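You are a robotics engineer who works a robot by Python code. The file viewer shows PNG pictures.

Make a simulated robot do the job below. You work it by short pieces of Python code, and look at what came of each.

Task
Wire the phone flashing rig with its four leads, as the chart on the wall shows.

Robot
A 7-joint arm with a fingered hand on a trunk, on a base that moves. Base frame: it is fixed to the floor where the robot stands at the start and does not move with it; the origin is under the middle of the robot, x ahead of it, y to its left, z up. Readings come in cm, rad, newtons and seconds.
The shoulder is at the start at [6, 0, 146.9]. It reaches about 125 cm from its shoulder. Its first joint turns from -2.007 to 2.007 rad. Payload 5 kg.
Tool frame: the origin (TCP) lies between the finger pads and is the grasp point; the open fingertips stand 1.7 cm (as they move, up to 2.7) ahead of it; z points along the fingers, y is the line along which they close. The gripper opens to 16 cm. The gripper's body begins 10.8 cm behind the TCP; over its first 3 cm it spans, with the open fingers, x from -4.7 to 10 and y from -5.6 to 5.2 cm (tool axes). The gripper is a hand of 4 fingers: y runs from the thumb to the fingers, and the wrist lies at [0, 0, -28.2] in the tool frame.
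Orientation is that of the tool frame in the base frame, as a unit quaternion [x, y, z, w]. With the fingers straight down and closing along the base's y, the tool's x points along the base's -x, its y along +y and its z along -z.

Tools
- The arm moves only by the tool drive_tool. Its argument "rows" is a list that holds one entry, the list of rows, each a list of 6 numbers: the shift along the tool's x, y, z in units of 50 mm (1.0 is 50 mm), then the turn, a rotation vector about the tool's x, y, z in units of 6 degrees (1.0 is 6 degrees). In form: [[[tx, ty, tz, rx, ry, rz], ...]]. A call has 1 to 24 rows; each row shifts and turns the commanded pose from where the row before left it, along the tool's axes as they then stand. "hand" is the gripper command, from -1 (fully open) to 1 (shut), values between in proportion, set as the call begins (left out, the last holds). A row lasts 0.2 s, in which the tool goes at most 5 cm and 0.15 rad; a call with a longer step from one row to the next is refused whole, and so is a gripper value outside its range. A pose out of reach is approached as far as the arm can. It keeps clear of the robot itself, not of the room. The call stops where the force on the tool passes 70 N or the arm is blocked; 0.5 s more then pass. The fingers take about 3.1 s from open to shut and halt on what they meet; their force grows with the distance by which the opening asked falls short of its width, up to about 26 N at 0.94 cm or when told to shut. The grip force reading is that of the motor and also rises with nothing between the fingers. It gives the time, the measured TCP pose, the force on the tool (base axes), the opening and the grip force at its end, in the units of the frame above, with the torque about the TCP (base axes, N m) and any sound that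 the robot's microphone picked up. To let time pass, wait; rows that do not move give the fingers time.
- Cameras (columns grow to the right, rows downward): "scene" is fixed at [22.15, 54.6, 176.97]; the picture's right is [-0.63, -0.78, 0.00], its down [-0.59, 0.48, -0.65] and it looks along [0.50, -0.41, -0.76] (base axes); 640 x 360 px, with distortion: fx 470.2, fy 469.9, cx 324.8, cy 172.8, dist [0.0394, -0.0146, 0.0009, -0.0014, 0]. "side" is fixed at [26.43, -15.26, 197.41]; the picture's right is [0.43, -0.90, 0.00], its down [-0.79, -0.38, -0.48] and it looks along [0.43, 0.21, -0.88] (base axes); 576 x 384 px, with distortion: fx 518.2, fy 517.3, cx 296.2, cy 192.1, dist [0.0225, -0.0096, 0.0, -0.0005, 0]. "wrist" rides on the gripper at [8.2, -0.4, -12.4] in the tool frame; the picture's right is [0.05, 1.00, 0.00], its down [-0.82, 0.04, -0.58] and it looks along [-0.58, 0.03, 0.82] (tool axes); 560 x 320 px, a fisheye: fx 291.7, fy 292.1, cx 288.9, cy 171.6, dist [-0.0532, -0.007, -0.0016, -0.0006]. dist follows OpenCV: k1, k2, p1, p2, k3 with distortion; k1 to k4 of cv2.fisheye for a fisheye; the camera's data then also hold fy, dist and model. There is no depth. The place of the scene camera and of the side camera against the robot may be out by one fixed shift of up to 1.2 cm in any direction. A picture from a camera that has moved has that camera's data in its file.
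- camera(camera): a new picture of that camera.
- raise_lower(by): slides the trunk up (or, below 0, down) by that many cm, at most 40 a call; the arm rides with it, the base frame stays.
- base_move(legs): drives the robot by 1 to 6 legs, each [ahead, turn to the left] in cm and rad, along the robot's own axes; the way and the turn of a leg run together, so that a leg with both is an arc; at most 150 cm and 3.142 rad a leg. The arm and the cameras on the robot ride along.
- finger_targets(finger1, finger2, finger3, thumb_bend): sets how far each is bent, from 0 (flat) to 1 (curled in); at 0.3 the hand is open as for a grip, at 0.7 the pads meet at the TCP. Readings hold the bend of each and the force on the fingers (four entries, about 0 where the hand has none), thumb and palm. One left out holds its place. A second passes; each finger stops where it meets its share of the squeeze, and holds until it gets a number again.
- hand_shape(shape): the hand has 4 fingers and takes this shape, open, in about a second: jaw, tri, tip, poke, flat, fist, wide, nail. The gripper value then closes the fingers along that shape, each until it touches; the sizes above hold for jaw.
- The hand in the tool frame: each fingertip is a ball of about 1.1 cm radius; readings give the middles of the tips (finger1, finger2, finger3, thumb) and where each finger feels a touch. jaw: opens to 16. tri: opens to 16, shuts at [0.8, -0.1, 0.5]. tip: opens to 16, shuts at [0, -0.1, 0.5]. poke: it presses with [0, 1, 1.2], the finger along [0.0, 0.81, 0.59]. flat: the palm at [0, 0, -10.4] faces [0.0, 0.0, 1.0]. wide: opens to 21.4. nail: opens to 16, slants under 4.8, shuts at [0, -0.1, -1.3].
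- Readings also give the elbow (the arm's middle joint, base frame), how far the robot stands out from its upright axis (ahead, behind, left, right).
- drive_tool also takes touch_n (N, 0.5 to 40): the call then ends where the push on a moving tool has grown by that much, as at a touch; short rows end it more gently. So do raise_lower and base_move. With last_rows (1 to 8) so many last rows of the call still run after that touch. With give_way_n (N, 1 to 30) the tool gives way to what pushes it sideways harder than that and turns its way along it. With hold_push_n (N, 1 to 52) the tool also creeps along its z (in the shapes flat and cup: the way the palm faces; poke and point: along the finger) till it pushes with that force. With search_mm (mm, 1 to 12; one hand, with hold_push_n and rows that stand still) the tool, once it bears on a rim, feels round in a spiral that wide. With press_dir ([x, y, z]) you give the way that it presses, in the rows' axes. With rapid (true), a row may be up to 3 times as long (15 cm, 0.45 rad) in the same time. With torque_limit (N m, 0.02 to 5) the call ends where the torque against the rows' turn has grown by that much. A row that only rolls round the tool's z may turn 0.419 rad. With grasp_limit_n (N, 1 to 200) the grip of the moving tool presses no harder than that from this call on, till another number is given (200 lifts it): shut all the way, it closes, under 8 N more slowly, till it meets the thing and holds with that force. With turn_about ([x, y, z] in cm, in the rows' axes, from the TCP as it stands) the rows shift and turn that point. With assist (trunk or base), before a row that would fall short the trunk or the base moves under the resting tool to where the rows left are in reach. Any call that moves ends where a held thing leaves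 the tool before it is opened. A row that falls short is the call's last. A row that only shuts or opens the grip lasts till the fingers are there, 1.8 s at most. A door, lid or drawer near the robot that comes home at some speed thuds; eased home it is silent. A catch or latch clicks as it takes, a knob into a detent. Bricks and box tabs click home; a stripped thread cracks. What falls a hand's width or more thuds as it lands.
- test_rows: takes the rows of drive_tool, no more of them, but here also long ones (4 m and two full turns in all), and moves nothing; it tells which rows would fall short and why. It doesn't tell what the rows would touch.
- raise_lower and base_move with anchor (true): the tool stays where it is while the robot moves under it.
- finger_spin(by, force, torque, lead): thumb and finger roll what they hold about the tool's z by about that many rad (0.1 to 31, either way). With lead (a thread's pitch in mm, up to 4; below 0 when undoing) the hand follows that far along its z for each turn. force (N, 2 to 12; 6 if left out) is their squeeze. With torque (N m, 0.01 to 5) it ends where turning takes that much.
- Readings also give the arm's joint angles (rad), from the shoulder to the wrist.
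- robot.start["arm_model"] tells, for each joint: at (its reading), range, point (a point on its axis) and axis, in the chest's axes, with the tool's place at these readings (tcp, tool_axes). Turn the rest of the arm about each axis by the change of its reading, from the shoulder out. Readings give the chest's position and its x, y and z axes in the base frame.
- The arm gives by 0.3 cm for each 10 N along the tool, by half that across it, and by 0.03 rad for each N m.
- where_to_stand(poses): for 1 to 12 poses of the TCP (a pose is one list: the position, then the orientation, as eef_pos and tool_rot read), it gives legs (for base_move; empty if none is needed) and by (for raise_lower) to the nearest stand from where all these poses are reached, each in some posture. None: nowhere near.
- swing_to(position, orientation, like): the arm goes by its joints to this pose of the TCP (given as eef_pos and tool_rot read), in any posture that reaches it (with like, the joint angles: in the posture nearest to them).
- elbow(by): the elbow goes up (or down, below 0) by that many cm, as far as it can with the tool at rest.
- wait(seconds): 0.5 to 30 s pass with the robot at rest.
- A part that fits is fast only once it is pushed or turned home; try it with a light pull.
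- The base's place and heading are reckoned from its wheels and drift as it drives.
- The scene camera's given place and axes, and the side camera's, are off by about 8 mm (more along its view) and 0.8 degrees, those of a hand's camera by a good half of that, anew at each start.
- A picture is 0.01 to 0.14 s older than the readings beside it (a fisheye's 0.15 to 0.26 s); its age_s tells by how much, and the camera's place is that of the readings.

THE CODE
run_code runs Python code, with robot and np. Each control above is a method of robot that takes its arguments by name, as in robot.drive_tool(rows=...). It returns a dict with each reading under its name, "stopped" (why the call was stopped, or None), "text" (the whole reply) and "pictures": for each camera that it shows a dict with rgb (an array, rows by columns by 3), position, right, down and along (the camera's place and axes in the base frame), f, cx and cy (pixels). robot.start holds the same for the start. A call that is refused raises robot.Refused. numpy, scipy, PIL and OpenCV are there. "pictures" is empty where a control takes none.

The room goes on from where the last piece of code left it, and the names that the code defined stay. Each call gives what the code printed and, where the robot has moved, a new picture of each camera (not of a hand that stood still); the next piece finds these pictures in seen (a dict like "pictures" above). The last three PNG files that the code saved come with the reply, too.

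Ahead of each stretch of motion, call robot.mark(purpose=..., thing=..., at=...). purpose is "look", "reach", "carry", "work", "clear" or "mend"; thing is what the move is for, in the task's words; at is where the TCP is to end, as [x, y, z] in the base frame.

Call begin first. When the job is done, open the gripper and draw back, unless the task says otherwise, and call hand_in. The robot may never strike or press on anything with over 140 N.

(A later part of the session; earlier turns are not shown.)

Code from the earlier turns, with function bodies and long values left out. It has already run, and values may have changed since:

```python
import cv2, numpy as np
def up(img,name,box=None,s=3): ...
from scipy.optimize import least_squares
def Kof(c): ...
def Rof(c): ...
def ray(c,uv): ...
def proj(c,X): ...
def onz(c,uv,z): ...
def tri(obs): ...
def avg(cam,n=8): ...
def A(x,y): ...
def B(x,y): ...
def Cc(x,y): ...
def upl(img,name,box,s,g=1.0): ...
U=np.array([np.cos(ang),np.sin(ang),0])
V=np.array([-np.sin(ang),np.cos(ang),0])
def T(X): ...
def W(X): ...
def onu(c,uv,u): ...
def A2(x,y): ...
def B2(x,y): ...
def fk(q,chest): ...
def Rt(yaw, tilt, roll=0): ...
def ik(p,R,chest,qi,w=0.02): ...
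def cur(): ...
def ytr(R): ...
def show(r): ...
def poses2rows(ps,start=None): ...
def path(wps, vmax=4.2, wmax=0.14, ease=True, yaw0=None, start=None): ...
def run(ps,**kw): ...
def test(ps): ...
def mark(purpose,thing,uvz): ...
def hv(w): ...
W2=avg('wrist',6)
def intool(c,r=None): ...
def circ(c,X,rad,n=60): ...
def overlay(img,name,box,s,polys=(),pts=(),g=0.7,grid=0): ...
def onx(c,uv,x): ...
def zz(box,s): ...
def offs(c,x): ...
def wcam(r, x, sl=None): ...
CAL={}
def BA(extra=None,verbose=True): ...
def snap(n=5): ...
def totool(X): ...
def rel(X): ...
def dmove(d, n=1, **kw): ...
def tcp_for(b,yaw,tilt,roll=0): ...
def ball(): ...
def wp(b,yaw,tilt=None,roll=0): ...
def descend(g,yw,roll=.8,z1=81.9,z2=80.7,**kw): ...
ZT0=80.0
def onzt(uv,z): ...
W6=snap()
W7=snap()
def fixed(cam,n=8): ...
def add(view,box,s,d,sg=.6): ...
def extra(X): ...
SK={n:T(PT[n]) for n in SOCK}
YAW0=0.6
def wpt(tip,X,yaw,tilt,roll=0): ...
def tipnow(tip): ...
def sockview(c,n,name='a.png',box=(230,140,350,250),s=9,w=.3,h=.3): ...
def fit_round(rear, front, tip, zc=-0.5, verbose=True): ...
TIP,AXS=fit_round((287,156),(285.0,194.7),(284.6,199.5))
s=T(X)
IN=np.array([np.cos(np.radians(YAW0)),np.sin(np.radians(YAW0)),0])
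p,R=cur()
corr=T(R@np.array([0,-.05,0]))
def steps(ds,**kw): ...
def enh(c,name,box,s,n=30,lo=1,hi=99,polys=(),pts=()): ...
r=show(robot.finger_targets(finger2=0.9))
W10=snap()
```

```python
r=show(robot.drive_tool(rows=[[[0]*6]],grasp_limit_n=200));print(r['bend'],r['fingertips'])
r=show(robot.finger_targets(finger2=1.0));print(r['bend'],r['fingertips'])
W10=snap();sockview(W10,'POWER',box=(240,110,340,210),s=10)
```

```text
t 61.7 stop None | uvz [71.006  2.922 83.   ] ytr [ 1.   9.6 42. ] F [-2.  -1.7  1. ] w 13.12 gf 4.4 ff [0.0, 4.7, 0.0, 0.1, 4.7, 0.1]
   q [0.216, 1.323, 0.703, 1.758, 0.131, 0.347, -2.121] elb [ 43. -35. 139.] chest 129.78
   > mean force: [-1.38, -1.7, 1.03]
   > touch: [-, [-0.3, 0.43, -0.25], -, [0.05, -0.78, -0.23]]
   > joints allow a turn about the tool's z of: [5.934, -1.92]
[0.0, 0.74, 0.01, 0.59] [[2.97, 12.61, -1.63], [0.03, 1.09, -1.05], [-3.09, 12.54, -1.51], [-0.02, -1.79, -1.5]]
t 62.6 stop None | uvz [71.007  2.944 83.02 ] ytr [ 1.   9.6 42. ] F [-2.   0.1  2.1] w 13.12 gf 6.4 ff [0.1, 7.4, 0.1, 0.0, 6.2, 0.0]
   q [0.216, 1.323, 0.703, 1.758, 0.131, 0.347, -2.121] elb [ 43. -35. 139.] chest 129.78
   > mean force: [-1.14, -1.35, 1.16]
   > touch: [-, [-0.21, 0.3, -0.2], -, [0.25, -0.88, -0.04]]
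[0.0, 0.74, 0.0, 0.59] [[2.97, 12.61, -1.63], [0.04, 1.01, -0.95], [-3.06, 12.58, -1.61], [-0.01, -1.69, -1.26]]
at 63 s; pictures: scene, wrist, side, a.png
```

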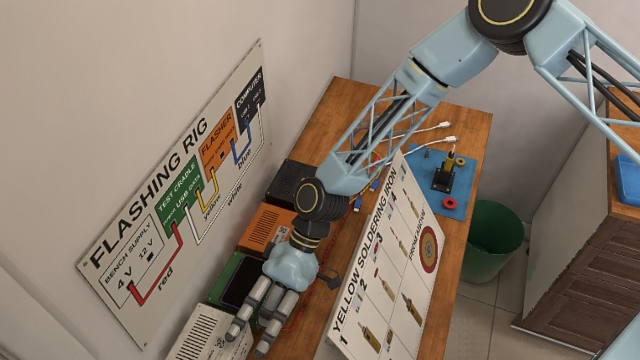

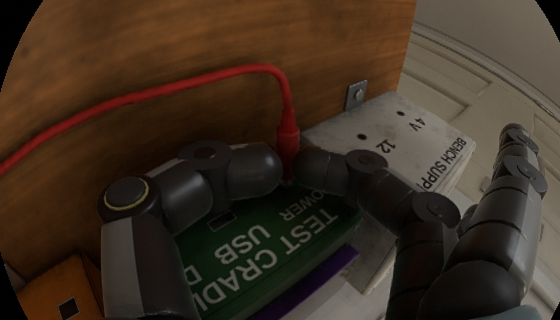

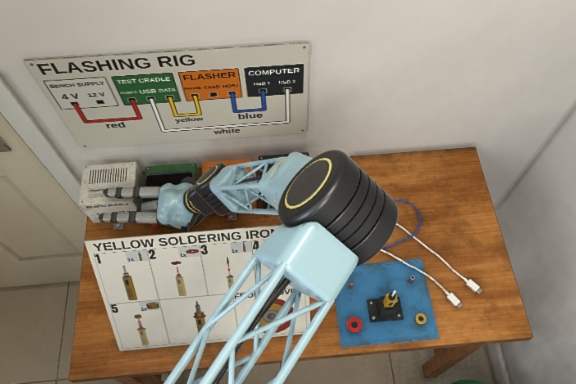

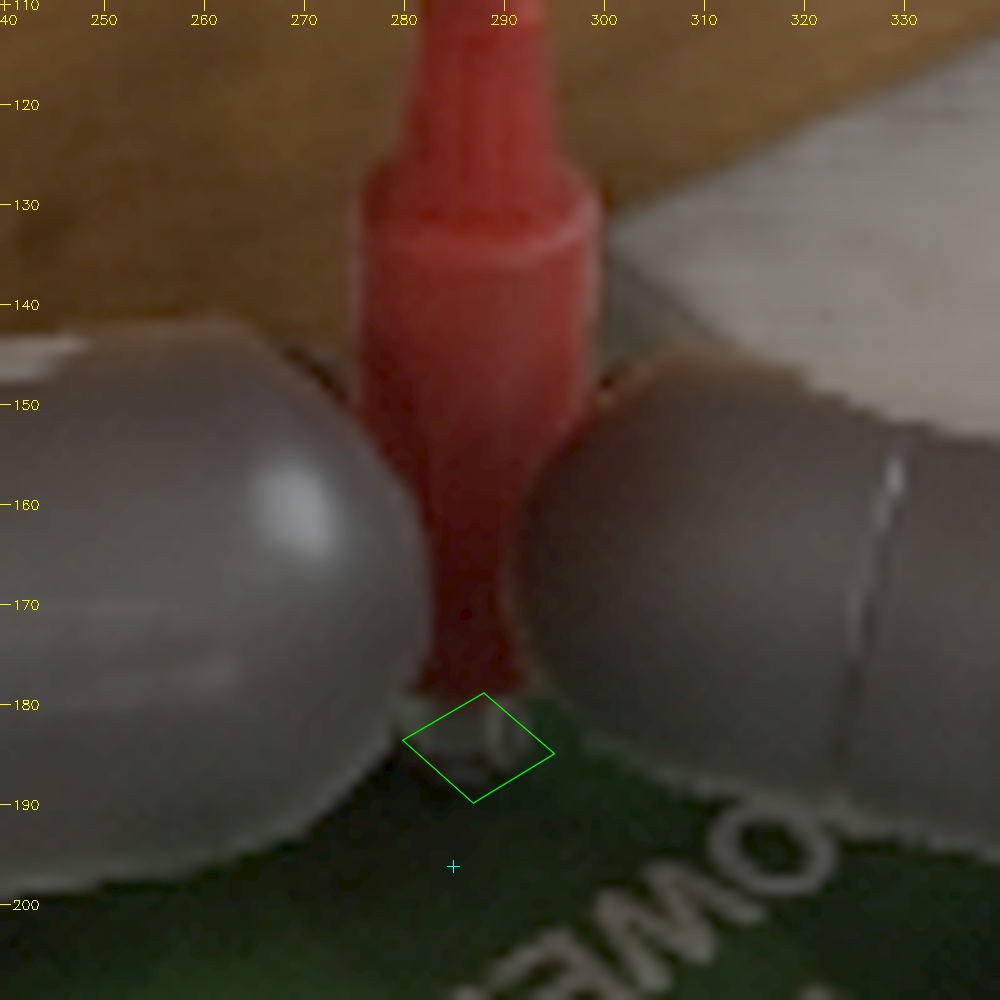

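```python
c=CAL['cams']['W6']
for p in [(441.5,12),(500,25),(538,25)]: print(T(onz(c,p,80.3)))
c=CAL['cams']['W7']
for p in [(96.5,15),(480,30),(440,7),(458,8)]: print(T(onz(c,p,80.3)))
overlay(W6['rgb'],'a.png',(420,0,560,70),8,g=.6,grid=10)
overlay(W7['rgb'],'b.png',(340,0,520,60),7,g=.6,grid=10)
overlay(W2['rgb'],'c.png',(0,30,120,260),4.5,g=.6,grid=10)
print(T(onz(CAL['cams']['C'],(326,341),80.4)))
```

```text
[ 60.609 -32.154  80.3  ]
[ 59.488 -23.648  80.3  ]
[ 56.588 -15.983  80.3  ]
[ 60.481 -32.321  80.3  ]
[60.018  9.889 80.3  ]
[58.979  1.174 80.3  ]
[58.254  4.462 80.3  ]
[58.902  1.16  80.4  ]
at 63 s; pictures: a.png, b.png, c.png
```

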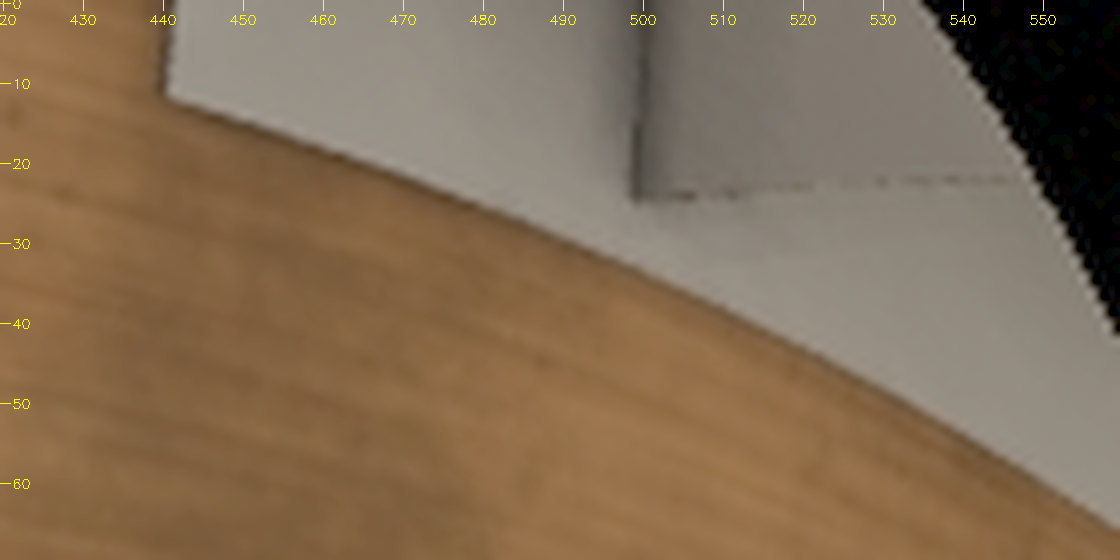

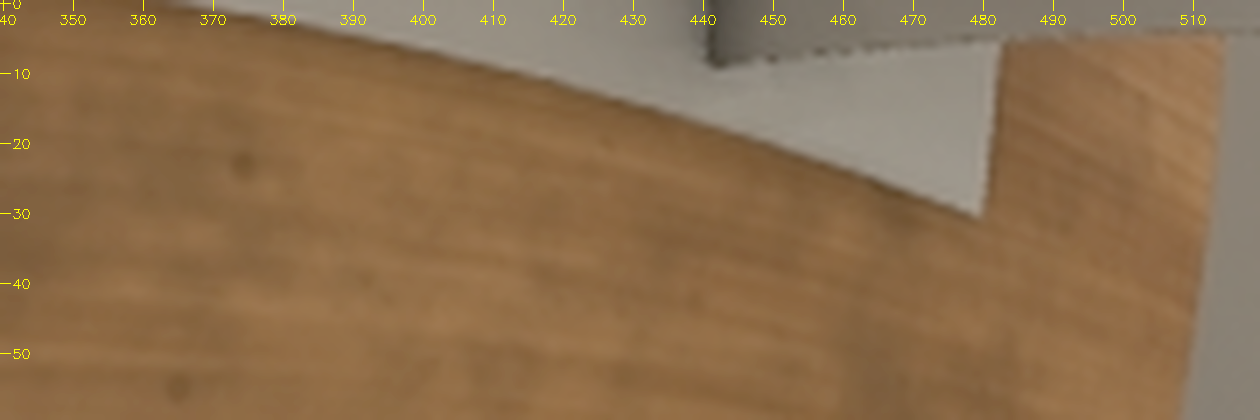

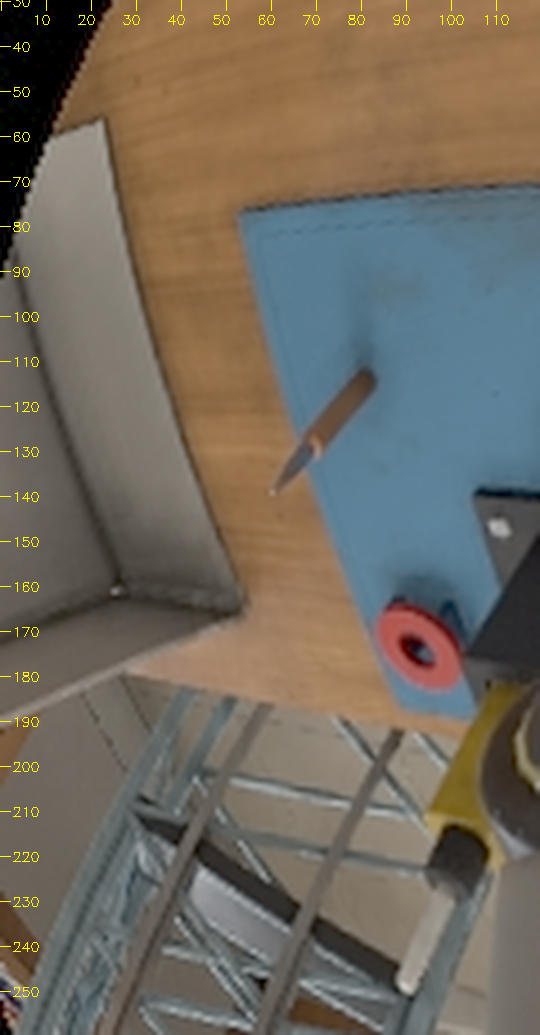

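```python
def onv(c,uv,v):
    d=ray(c,uv);o=np.array(c['position']); return o+d*(v-o@V)/(d@V)
for p in [(499,24.6),(520,23.3),(545,22)]: print(T(onv(CAL['cams']['W6'],p,-23.65)))
for p in [(442,9),(480,5.6),(515,4.3)]: print(T(onv(CAL['cams']['W7'],p,1.3)))
print('copper tip',T(tri([(CAL['cams']['W2'],(60,139.3)),(CAL['cams']['S'],B(157,770))])[0]))
```

```text
[ 59.482 -23.65   80.095]
[ 58.398 -23.65   83.967]
[ 57.13  -23.65   88.078]
[59.158  1.3   80.537]
[57.586  1.3   86.024]
[56.243  1.3   90.45 ]
copper tip [ 50.65  -42.379  84.934]
at 63 s; pictures: none, as the robot has not moved
```

```python
TIP,AXS=fit_round((287.5,136),(285.7,179.3),(285.3,185.3),zc=-.35)
t0=tipnow(TIP)
mark('mend','red plug, new grip behind the shoulder',(67.8,-3.5,80))
ps=path([wpt(TIP,t0+[-2.2,-.3,.2],YAW0,8,41),wpt(TIP,(69.6,-2.5,83.5),0,4,20),wpt(TIP,(69.5,-3.5,81.8),0,2,2)],vmax=1.2,wmax=.09)
r=run(ps);print(r['fingertips'],tipnow(TIP))
r=steps([(0,0,-.25)]*7,touch_n=3);print(r['fingertips'],tipnow(TIP))
W10=snap();overlay(W10['rgb'],'a.png',(190,60,390,230),6,g=.6,grid=10)
```

```text
pitch 9.0 yaw 0.5 rear behind 1.9 tip [-1.696 -0.155 -0.082] res [ 0.   0.1 -0.1 -0.4  0.1  0.3]
t 63.7 stop stopped in row 4: the held thing left the tool; the commanded pose is now the measured one | uvz [69.698  2.754 83.23 ] ytr [ 0.8  9.  41.6] F [ 0.1 -0.5 -0.5] w 12.88 gf 0.0 ff [0.1, 0.0, 0.0, 0.1, 0.1, 0.1]
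   q [0.223, 1.309, 0.698, 1.789, 0.122, 0.335, -2.114] elb [ 43. -35. 139.] chest 129.78
   > joints allow a turn about the tool's z of: [5.934, -1.92]
   > stopped in row 4: the held thing left the tool; the commanded pose is now the measured one
[[2.97, 12.61, -1.63], [-0.01, 0.5, -1.14], [-3.06, 12.58, -1.61], [0.01, -1.49, -1.46]] [71.365  2.431 83.386]
t 65.3 stop stopped in row 6: the force on the tool changed by as much as was asked; the commanded pose now lies on the row's line, as far along as the tool got | uvz [69.709  2.597 82.42 ] ytr [ 0.8  9.  41.6] F [-0.1  0.3 -0.1] w 12.83 gf 0.1 ff [0.0, 0.1, 0.0, 0.1, 0.0, 0.0]
   q [0.223, 1.325, 0.695, 1.78, 0.115, 0.332, -2.115] elb [ 43. -35. 139.] chest 129.87
   > joints allow a turn about the tool's z of: [5.934, -1.92]
   > stopped in row 6: the force on the tool changed by as much as was asked; the commanded pose now lies on the row's line, as far along as the tool got
[[2.97, 12.61, -1.63], [-0.01, 0.5, -1.14], [-3.06, 12.58, -1.61], [0.04, -1.36, -1.53]] [71.376  2.273 82.576]
at 65 s; pictures: scene, wrist, side, a.png
```

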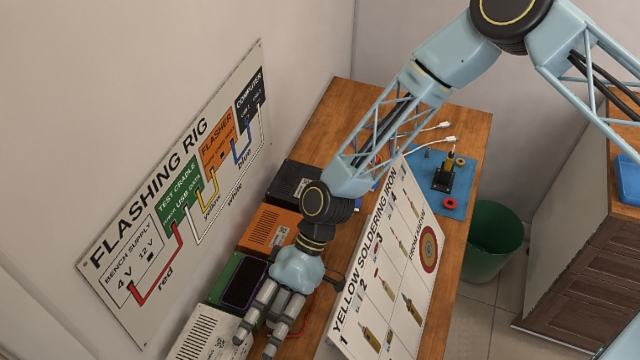

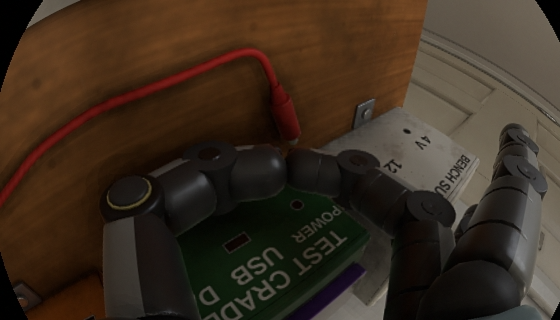

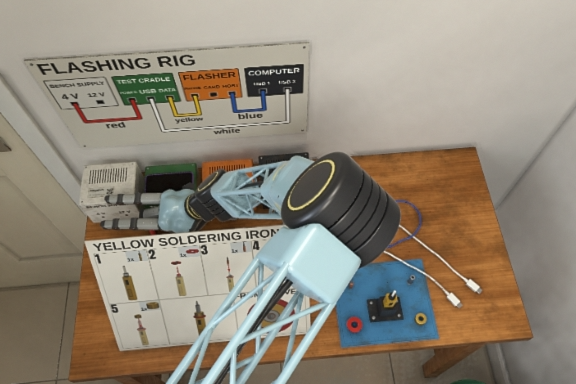

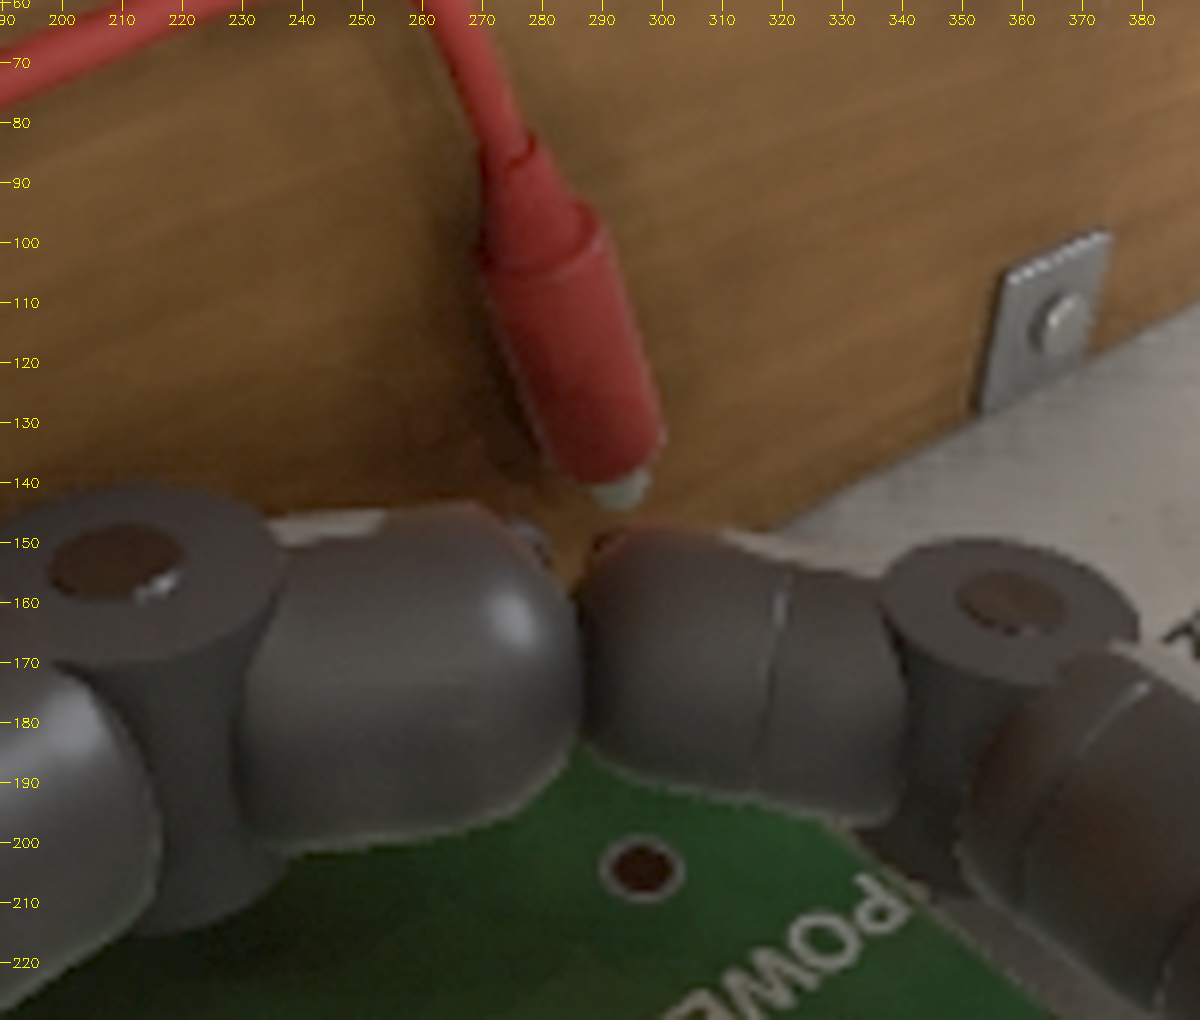

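```python
def fit_round_table(c,rear,front,tip,z=None):
    z=ZT0+.58 if z is None else z
    def model(x):
        a=np.cos(x[2])*U+np.sin(x[2])*V;r0=W([x[0],x[1],z]);n=c['position']-r0;n-=a*(n@a);n/=np.linalg.norm(n);return a,r0,n
    def f(x):
        a,r0,n=model(x);return (proj(c,np.array([r0+.58*n,r0+2.777*a+.58*n,r0+3.617*a+.27*n]))-np.array([rear,front,tip])).ravel()
    A_=T(onz(c,rear,z));B_=T(onz(c,tip,z))
    s=least_squares(f,[A_[0],A_[1],np.arctan2(*(B_-A_)[1::-1])]);print('rear',s.x[:2],'yaw',np.degrees(s.x[2]),'res',s.fun.round(1));return s.x[:2],np.degrees(s.x[2])
rr,yw=fit_round_table(W10,(281.8,105),(291,140),(293.2,144.3))
```

```text
rear [67.361  3.312] yaw 18.404846309540126 res [-0.   0.1  0.4 -0.5 -0.4  0.4]
at 65 s; pictures: none, as the robot has not moved
```

```python
TILT=0.
def hd(yw): return np.array([np.cos(np.radians(yw)),np.sin(np.radians(yw))])
g=rr-0.95*hd(yw)
mark('mend','red plug, new grip behind the shoulder',(g[0],g[1],80))
b=ball()
r=run(path([wp((b[0]-1.0,b[1]+.3,b[2]+1.0),4,6,33),wp((g[0],g[1],83.0),yw,0,1.5)],vmax=1.5,wmax=.1),hand=hv(2.0),grasp_limit_n=200);print(r['fingertips'],ball())
W10=snap();overlay(W10['rgb'],'a.png',(220,100,360,230),8,g=.6,grid=10)
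```

```text
t 67.7 stop None | uvz [66.546  3.317 81.71 ] ytr [18.1  0.1  1.3] F [ 0.4  0.3 -0.1] w 1.92 gf 0.0 ff [0.0, 0.0, 0.0, 0.1, 0.1, 0.0]
   q [-0.581, 1.011, 0.056, 1.847, -0.08, 0.29, -1.731] elb [ 50.  -1. 153.] chest 129.88
   > joints allow a turn about the tool's z of: [5.76, -2.094]
[[3.01, 12.52, -1.51], [0.01, 2.09, -1.04], [-2.98, 12.2, -1.23], [-0.02, -2.32, -1.39]] [66.584  3.193 83.007]
at 68 s; pictures: scene, wrist, side, a.png
```

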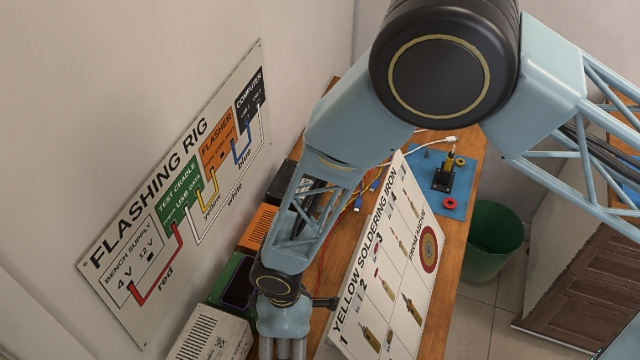

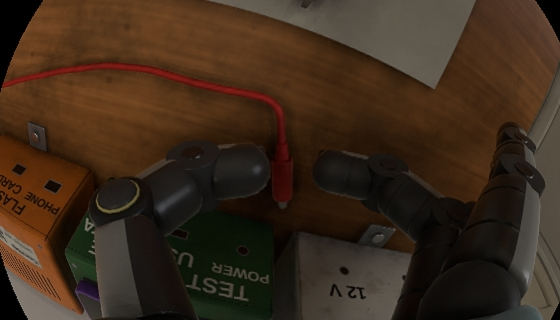

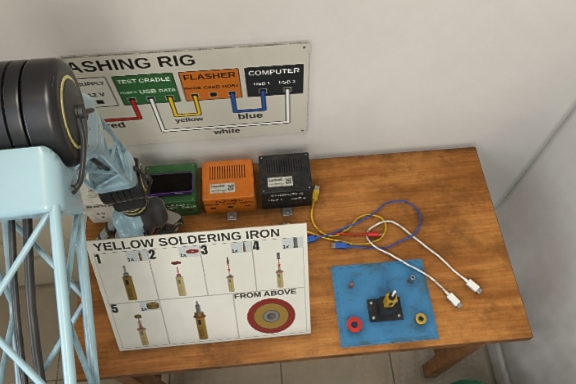

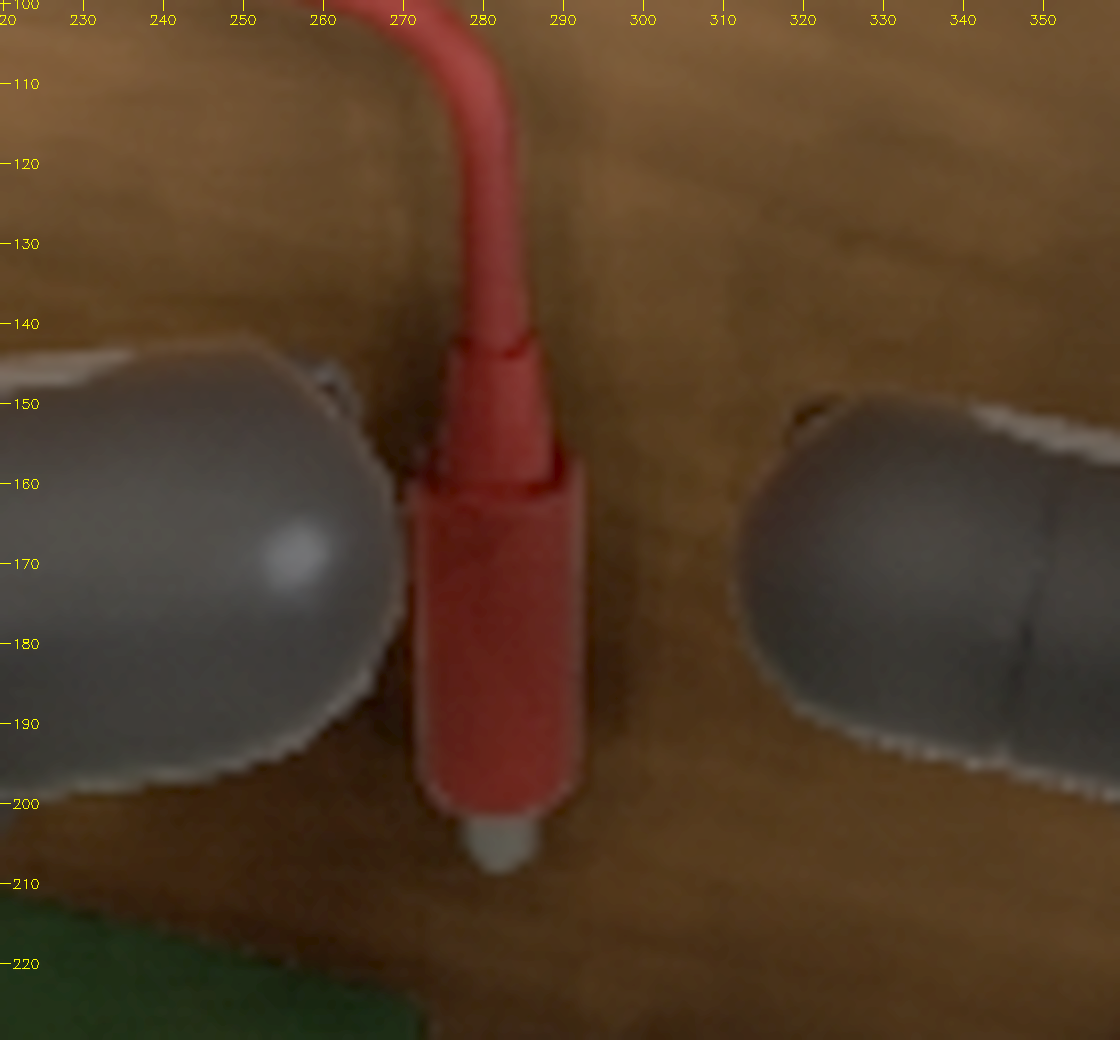

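```python
rr,yw=fit_round_table(W10,(281.7,163),(281.9,201.5),(282.1,208.7))
g=rr-0.95*hd(yw)
r=descend(g,yw,roll=1.5,z1=81.8,z2=80.6);print(r['fingertips'],ball())
W10=snap();overlay(W10['rgb'],'a.png',(220,120,360,250),8,g=.6,grid=10)
```

```text
rear [67.523  3.214] yaw 20.363424633043092 res [-0.   0.6  0.1 -0.1 -0.1 -0.6]
t 69.8 stop stopped in row 8: the force on the tool changed by as much as was asked; the commanded pose now lies on the row's line, as far along as the tool got | uvz [66.436  3.034 79.9  ] ytr [20.5  0.2  1.3] F [-0.3  0.8  1.9] w 2.01 gf 0.0 ff [0.0, 0.1, 0.1, 0.0, 2.0, 0.0]
   q [-0.574, 1.044, 0.059, 1.831, -0.11, 0.276, -1.754] elb [ 51.  -1. 152.] chest 129.88
   > touch: [-, -, -, [0.04, -2.24, -0.23]]
   > joints allow a turn about the tool's z of: [5.76, -2.094]
   > stopped in row 8: the force on the tool changed by as much as was asked; the commanded pose now lies on the row's line, as far along as the tool got
[[3.01, 12.52, -1.51], [-0.01, 1.92, -1.25], [-2.98, 12.2, -1.23], [0.05, -2.24, -1.4]] [66.476  2.911 81.197]
at 70 s; pictures: scene, wrist, side, a.png
```

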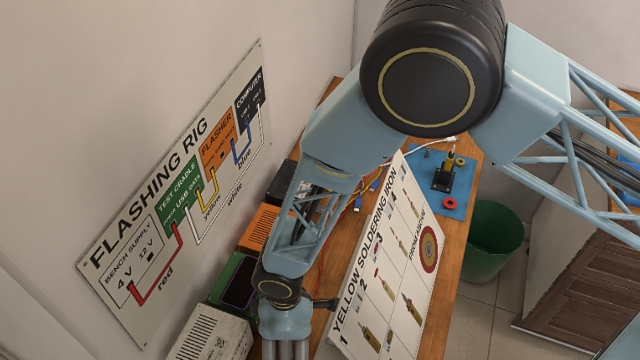

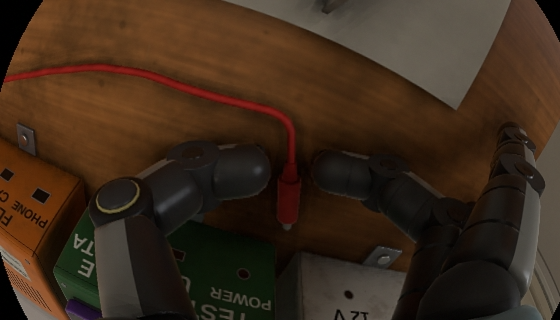

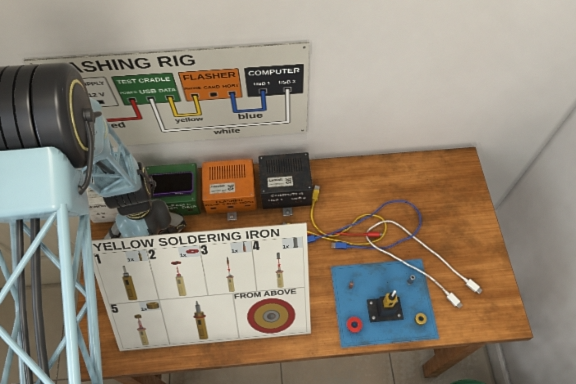

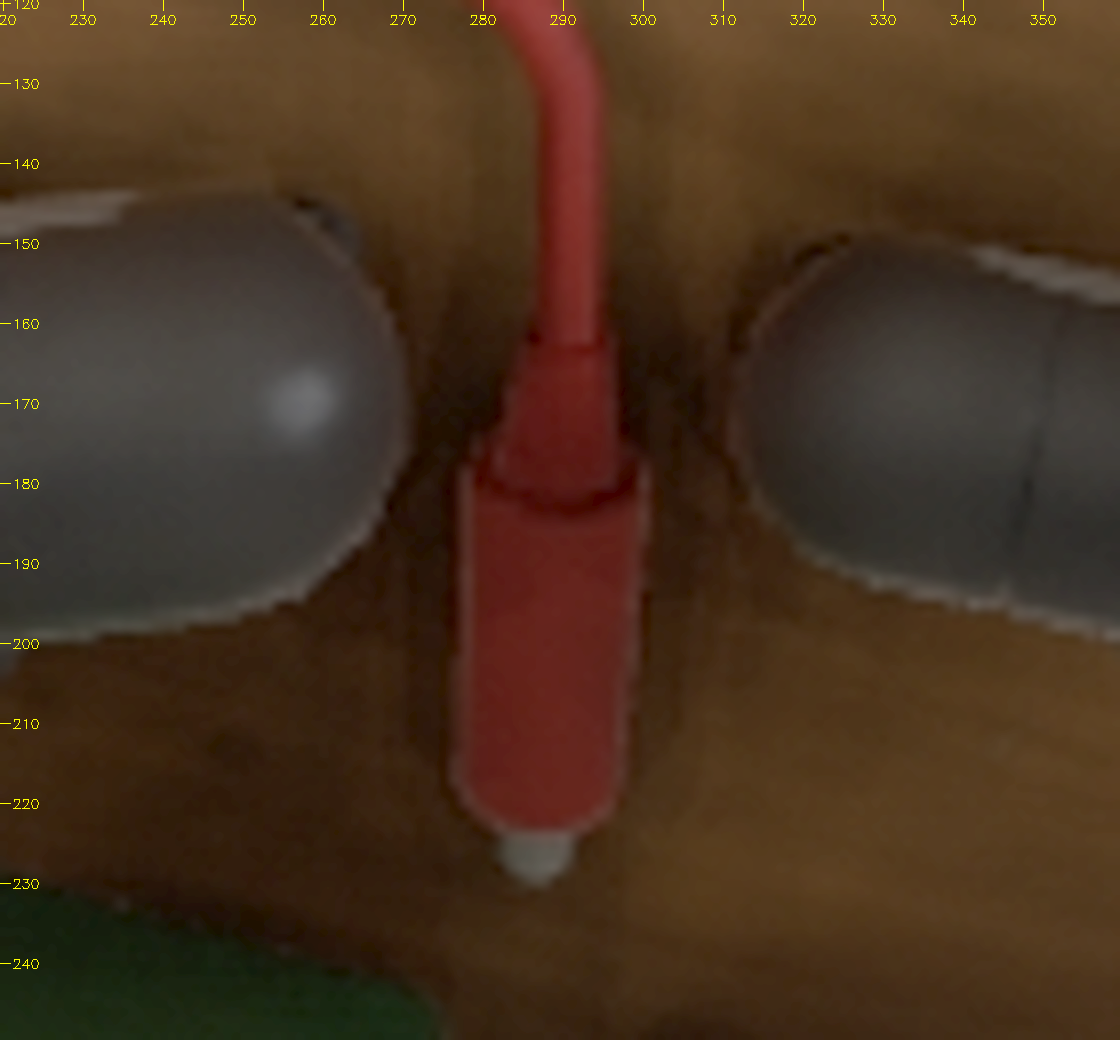

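```python
rr2,yw2=fit_round_table(W10,(289.2,184.5),(286.9,223.5),(286.6,230));print(rel(W([rr2[0],rr2[1],80.58])))
r=show(robot.drive_tool(rows=[[[0]*6]*7],hand=1,grasp_limit_n=5,hold_push_n=3));print(r['fingertips'],ball())
W10=snap();overlay(W10['rgb'],'a.png',(220,120,360,250),8,g=.6,grid=10)
```

```text
rear [67.346  3.398] yaw 20.66081856639953 res [-0.   0.5  0.  -0.1 -0.  -0.5]
[ 0.985  0.152 -0.617]
t 72.7 stop None | uvz [66.335  3.001 80.29 ] ytr [20.5  0.1  2.6] F [-1.   2.8  5.6] w 0.0 gf 5.5 ff [3.0, 3.1, 3.1, 0.0, 3.5, 0.0]
   q [-0.541, 1.04, 0.089, 1.827, -0.11, 0.29, -1.773] elb [ 50.  -3. 151.] chest 129.88
   > mean force: [-1.7, 1.46, 5.83]
   > touch: [[3.03, 10.72, 0.69], [-0.08, -0.01, -0.85], [-2.98, 10.73, 0.72], [-0.13, -0.44, -0.79]]
   > joints allow a turn about the tool's z of: [5.76, -2.094]
[[2.97, 10.85, -0.25], [-0.06, 0.77, -1.24], [-2.95, 10.8, -0.14], [0.01, -1.52, -1.41]] [66.389  2.851 81.584]
at 73 s; pictures: scene, wrist, side, a.png
```

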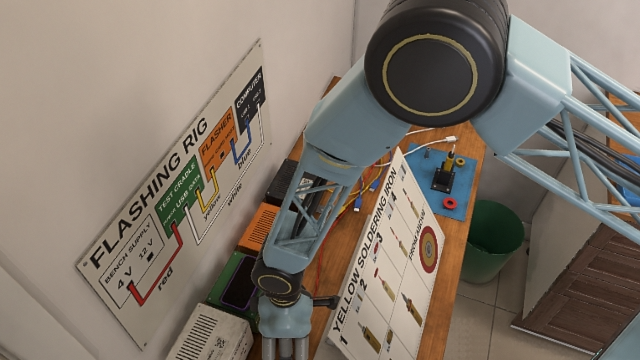

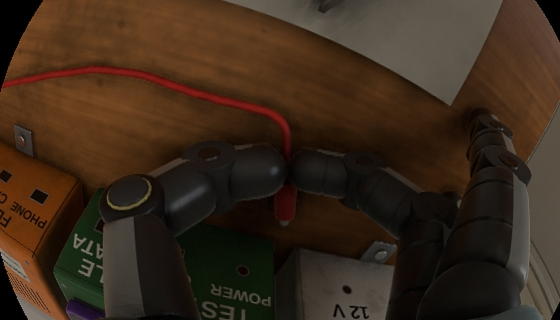

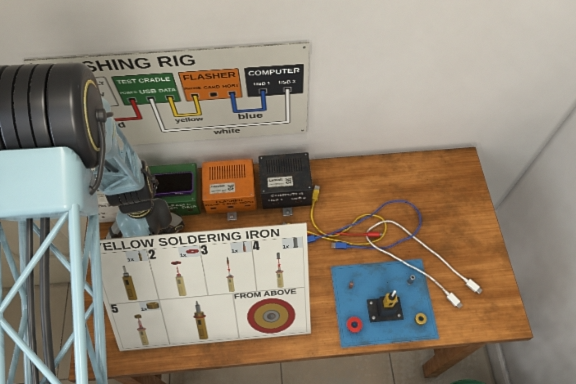

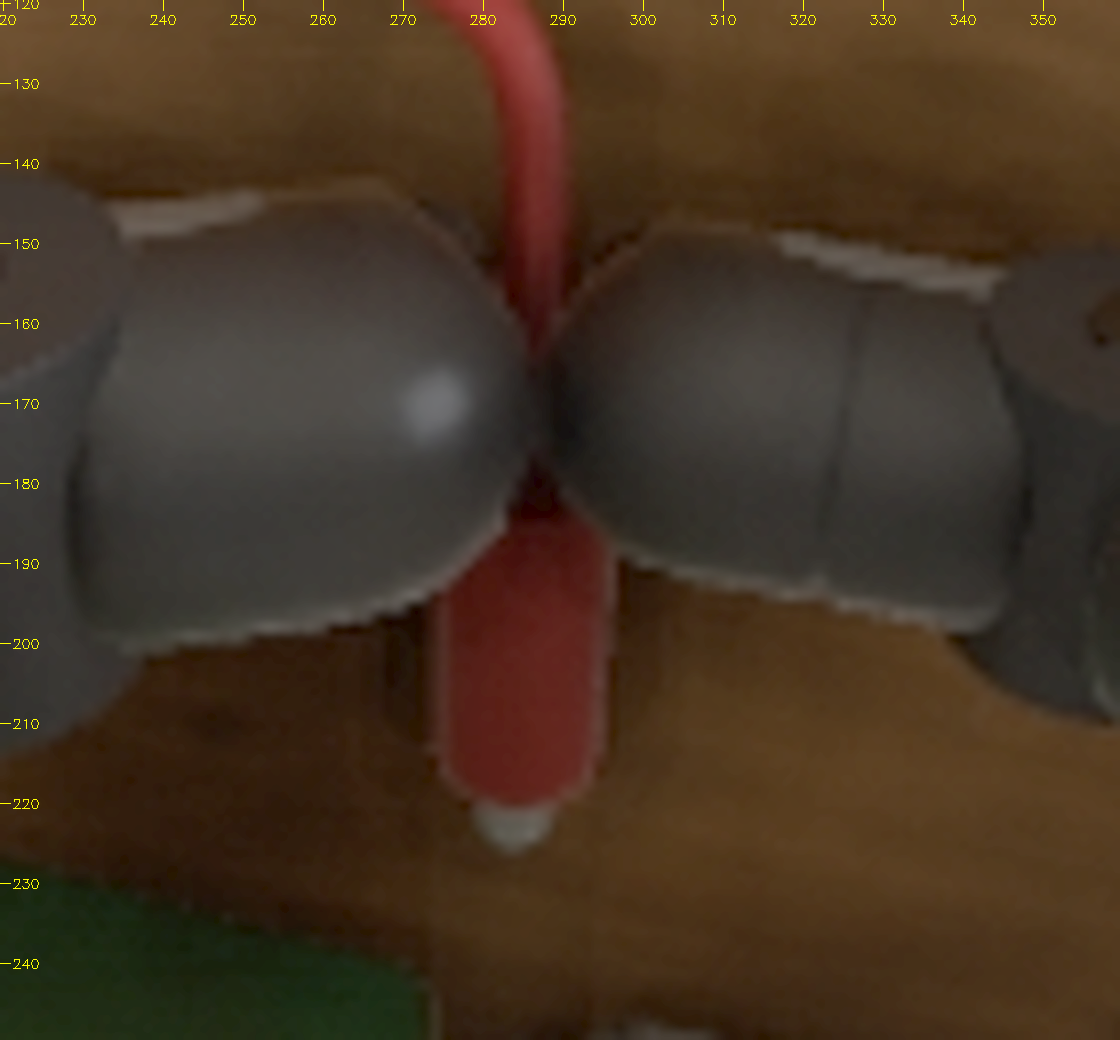

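```python
mark('carry','red plug to POWER',(68,2.7,83))
r=dmove((0,0,2.4),4);print(r['fingertips'],ball())
W10=snap();overlay(W10['rgb'],'a.png',(220,120,360,250),8,g=.6,grid=10)
C1=fixed('scene');S1=fixed('side')
```

```text
t 73.9 stop None | uvz [66.316  2.988 82.57 ] ytr [20.6  0.1  1.7] F [-0.8  0.1 -0.5] w 0.0 gf 4.8 ff [0.1, 3.0, 0.0, 0.0, 3.2, 0.0]
   q [-0.559, 0.995, 0.075, 1.854, -0.115, 0.302, -1.756] elb [ 50.  -2. 153.] chest 129.88
   > touch: [-, [-0.18, 0.06, -0.77], -, [-0.13, -0.55, -0.86]]
   > joints allow a turn about the tool's z of: [5.76, -2.094]
[[2.99, 9.93, 0.22], [-0.06, 0.77, -1.24], [-2.96, 10.07, 0.15], [0.01, -1.52, -1.41]] [66.364  2.857 83.866]
at 74 s; pictures: scene, wrist, side, a.png
```

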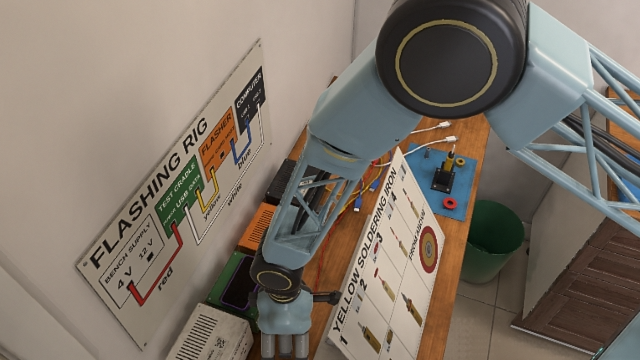

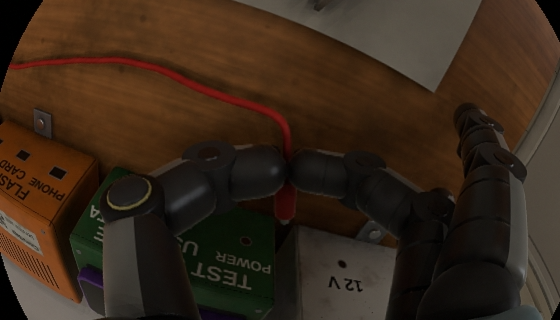

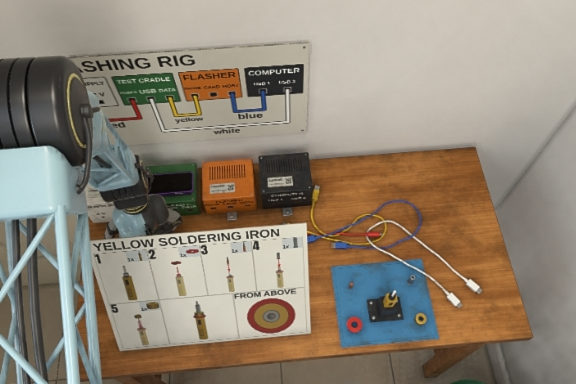

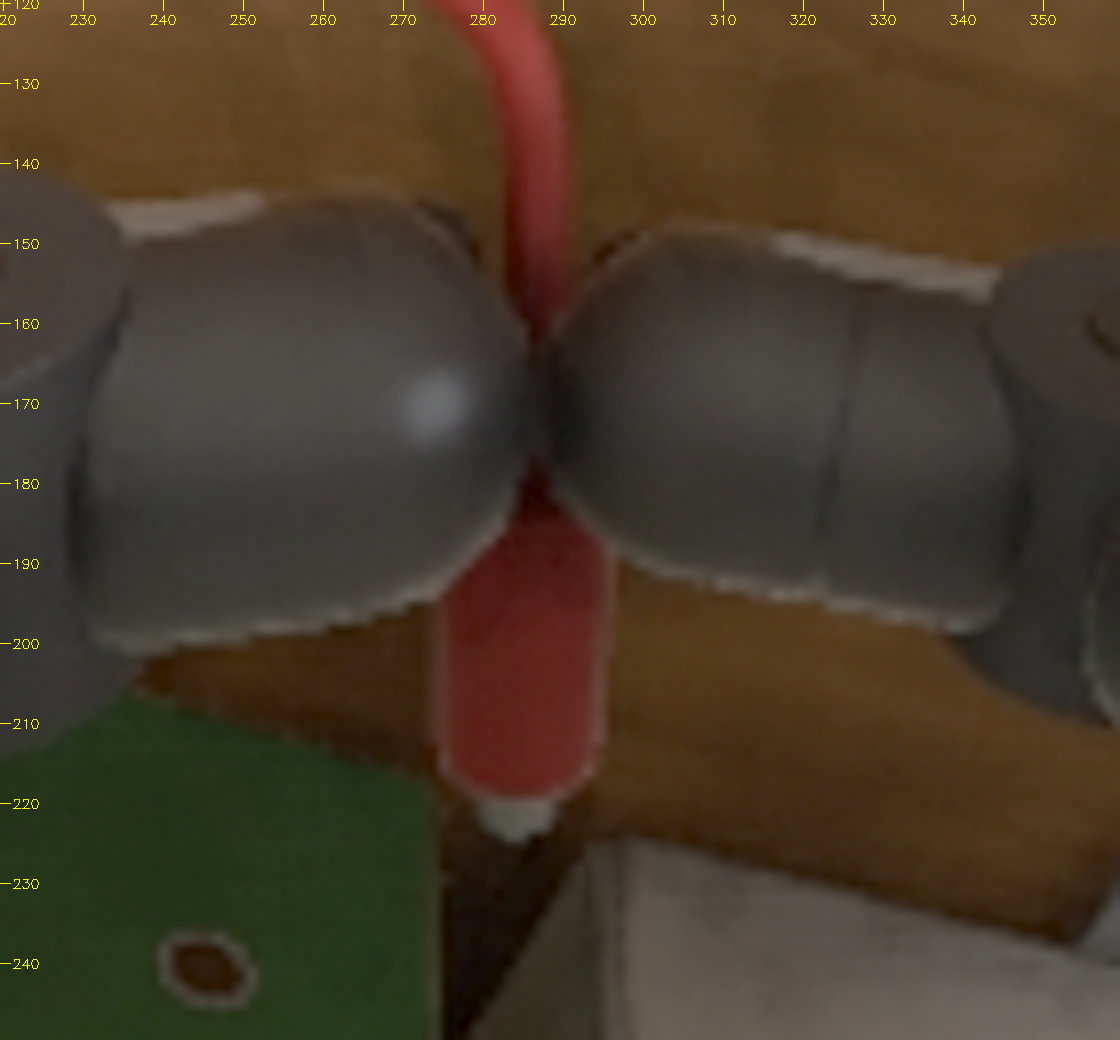

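```python
TIP,AXS=fit_round((286.8,184.7),(284.5,219.6),(284.1,224.8),zc=-.62)
r=show(robot.finger_targets(finger1=0,finger3=0));print(r['fingertips'])
W10=snap();overlay(W10['rgb'],'a.png',(240,160,330,250),11,g=.6,grid=5)
```

```text
pitch 5.1 yaw -0.4 rear behind -1.04 tip [-4.639 -0.103 -0.207] res [ 0.  -0.  -0.   0.1  0.  -0.1]
t 75.0 stop None | uvz [66.304  3.007 82.52 ] ytr [20.6  0.1  1.7] F [ 0.7 -0.2  0. ] w 11.34 gf 3.5 ff [0.0, 3.0, 0.0, 0.0, 3.2, 0.0]
   q [-0.559, 0.997, 0.075, 1.854, -0.115, 0.304, -1.756] elb [ 50.  -2. 153.] chest 129.88
   > mean force: [0.15, -0.33, -0.07]
   > touch: [-, [-0.1, -0.02, -0.73], -, [-0.11, -0.5, -0.81]]
[[3.08, 10.98, -0.3], [-0.06, 0.77, -1.24], [-3.01, 11.05, -0.29], [0.01, -1.52, -1.41]]
at 75 s; pictures: scene, wrist, side, a.png
```

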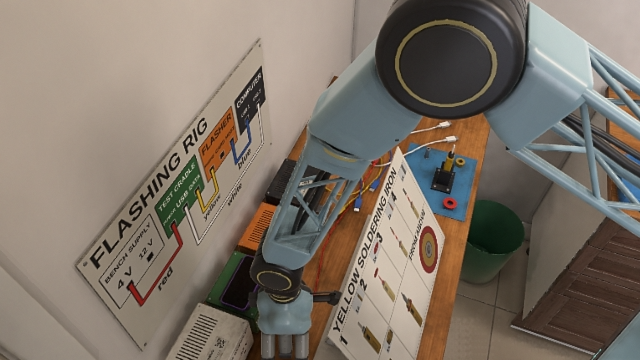

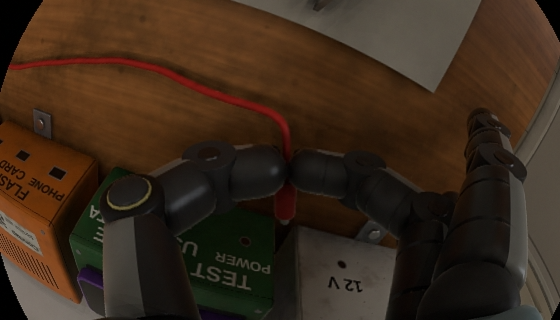

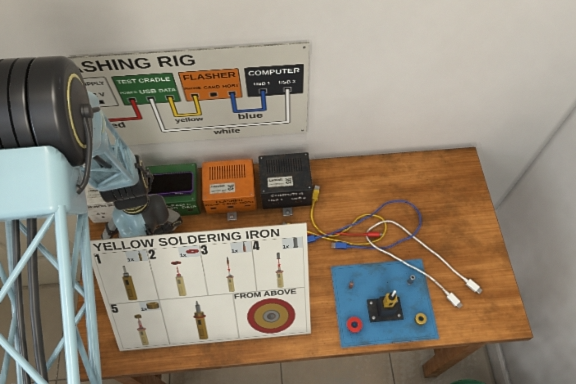

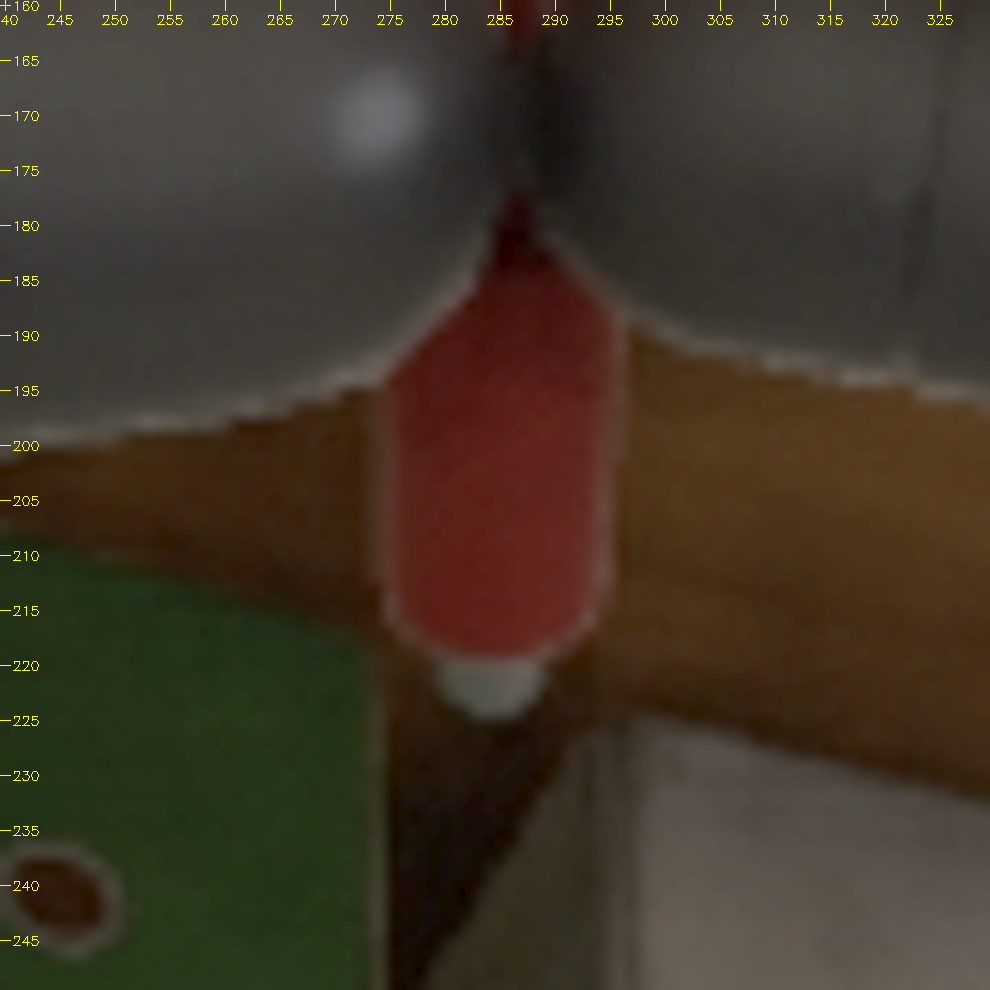

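```python
s=SK['POWER']
ps=path([wpt(TIP,s+[-1.2,.5,.1],6,4.5,1),wpt(TIP,s+[-.5,0,0],2,5,0)],vmax=.8,wmax=.06)
r=run(ps);print(r['fingertips'],tipnow(TIP),s)
W10=snap();sockview(W10,'POWER',box=(240,170,330,260),s=11)
```

```text
t 76.9 stop None | uvz [67.851  2.557 82.45 ] ytr [ 2.2  5.  -0.1] F [-0.5 -0.2 -0.2] w 11.43 gf 3.2 ff [0.0, 2.9, 0.0, 0.1, 3.0, 0.1]
   q [-0.639, 0.984, -0.014, 1.888, 0.019, 0.183, -1.532] elb [ 49.   1. 154.] chest 129.88
   > touch: [-, [-0.09, 0.0, -0.8], -, [-0.12, -0.49, -0.81]]
   > joints allow a turn about the tool's z of: [5.585, -2.618]
[[2.93, 11.17, -0.36], [-0.06, 0.77, -1.24], [-3.03, 10.99, -0.46], [0.01, -1.52, -1.41]] [72.454  2.633 83.059] [72.796  2.67  83.29 ]
at 77 s; pictures: scene, wrist, side, a.png
```

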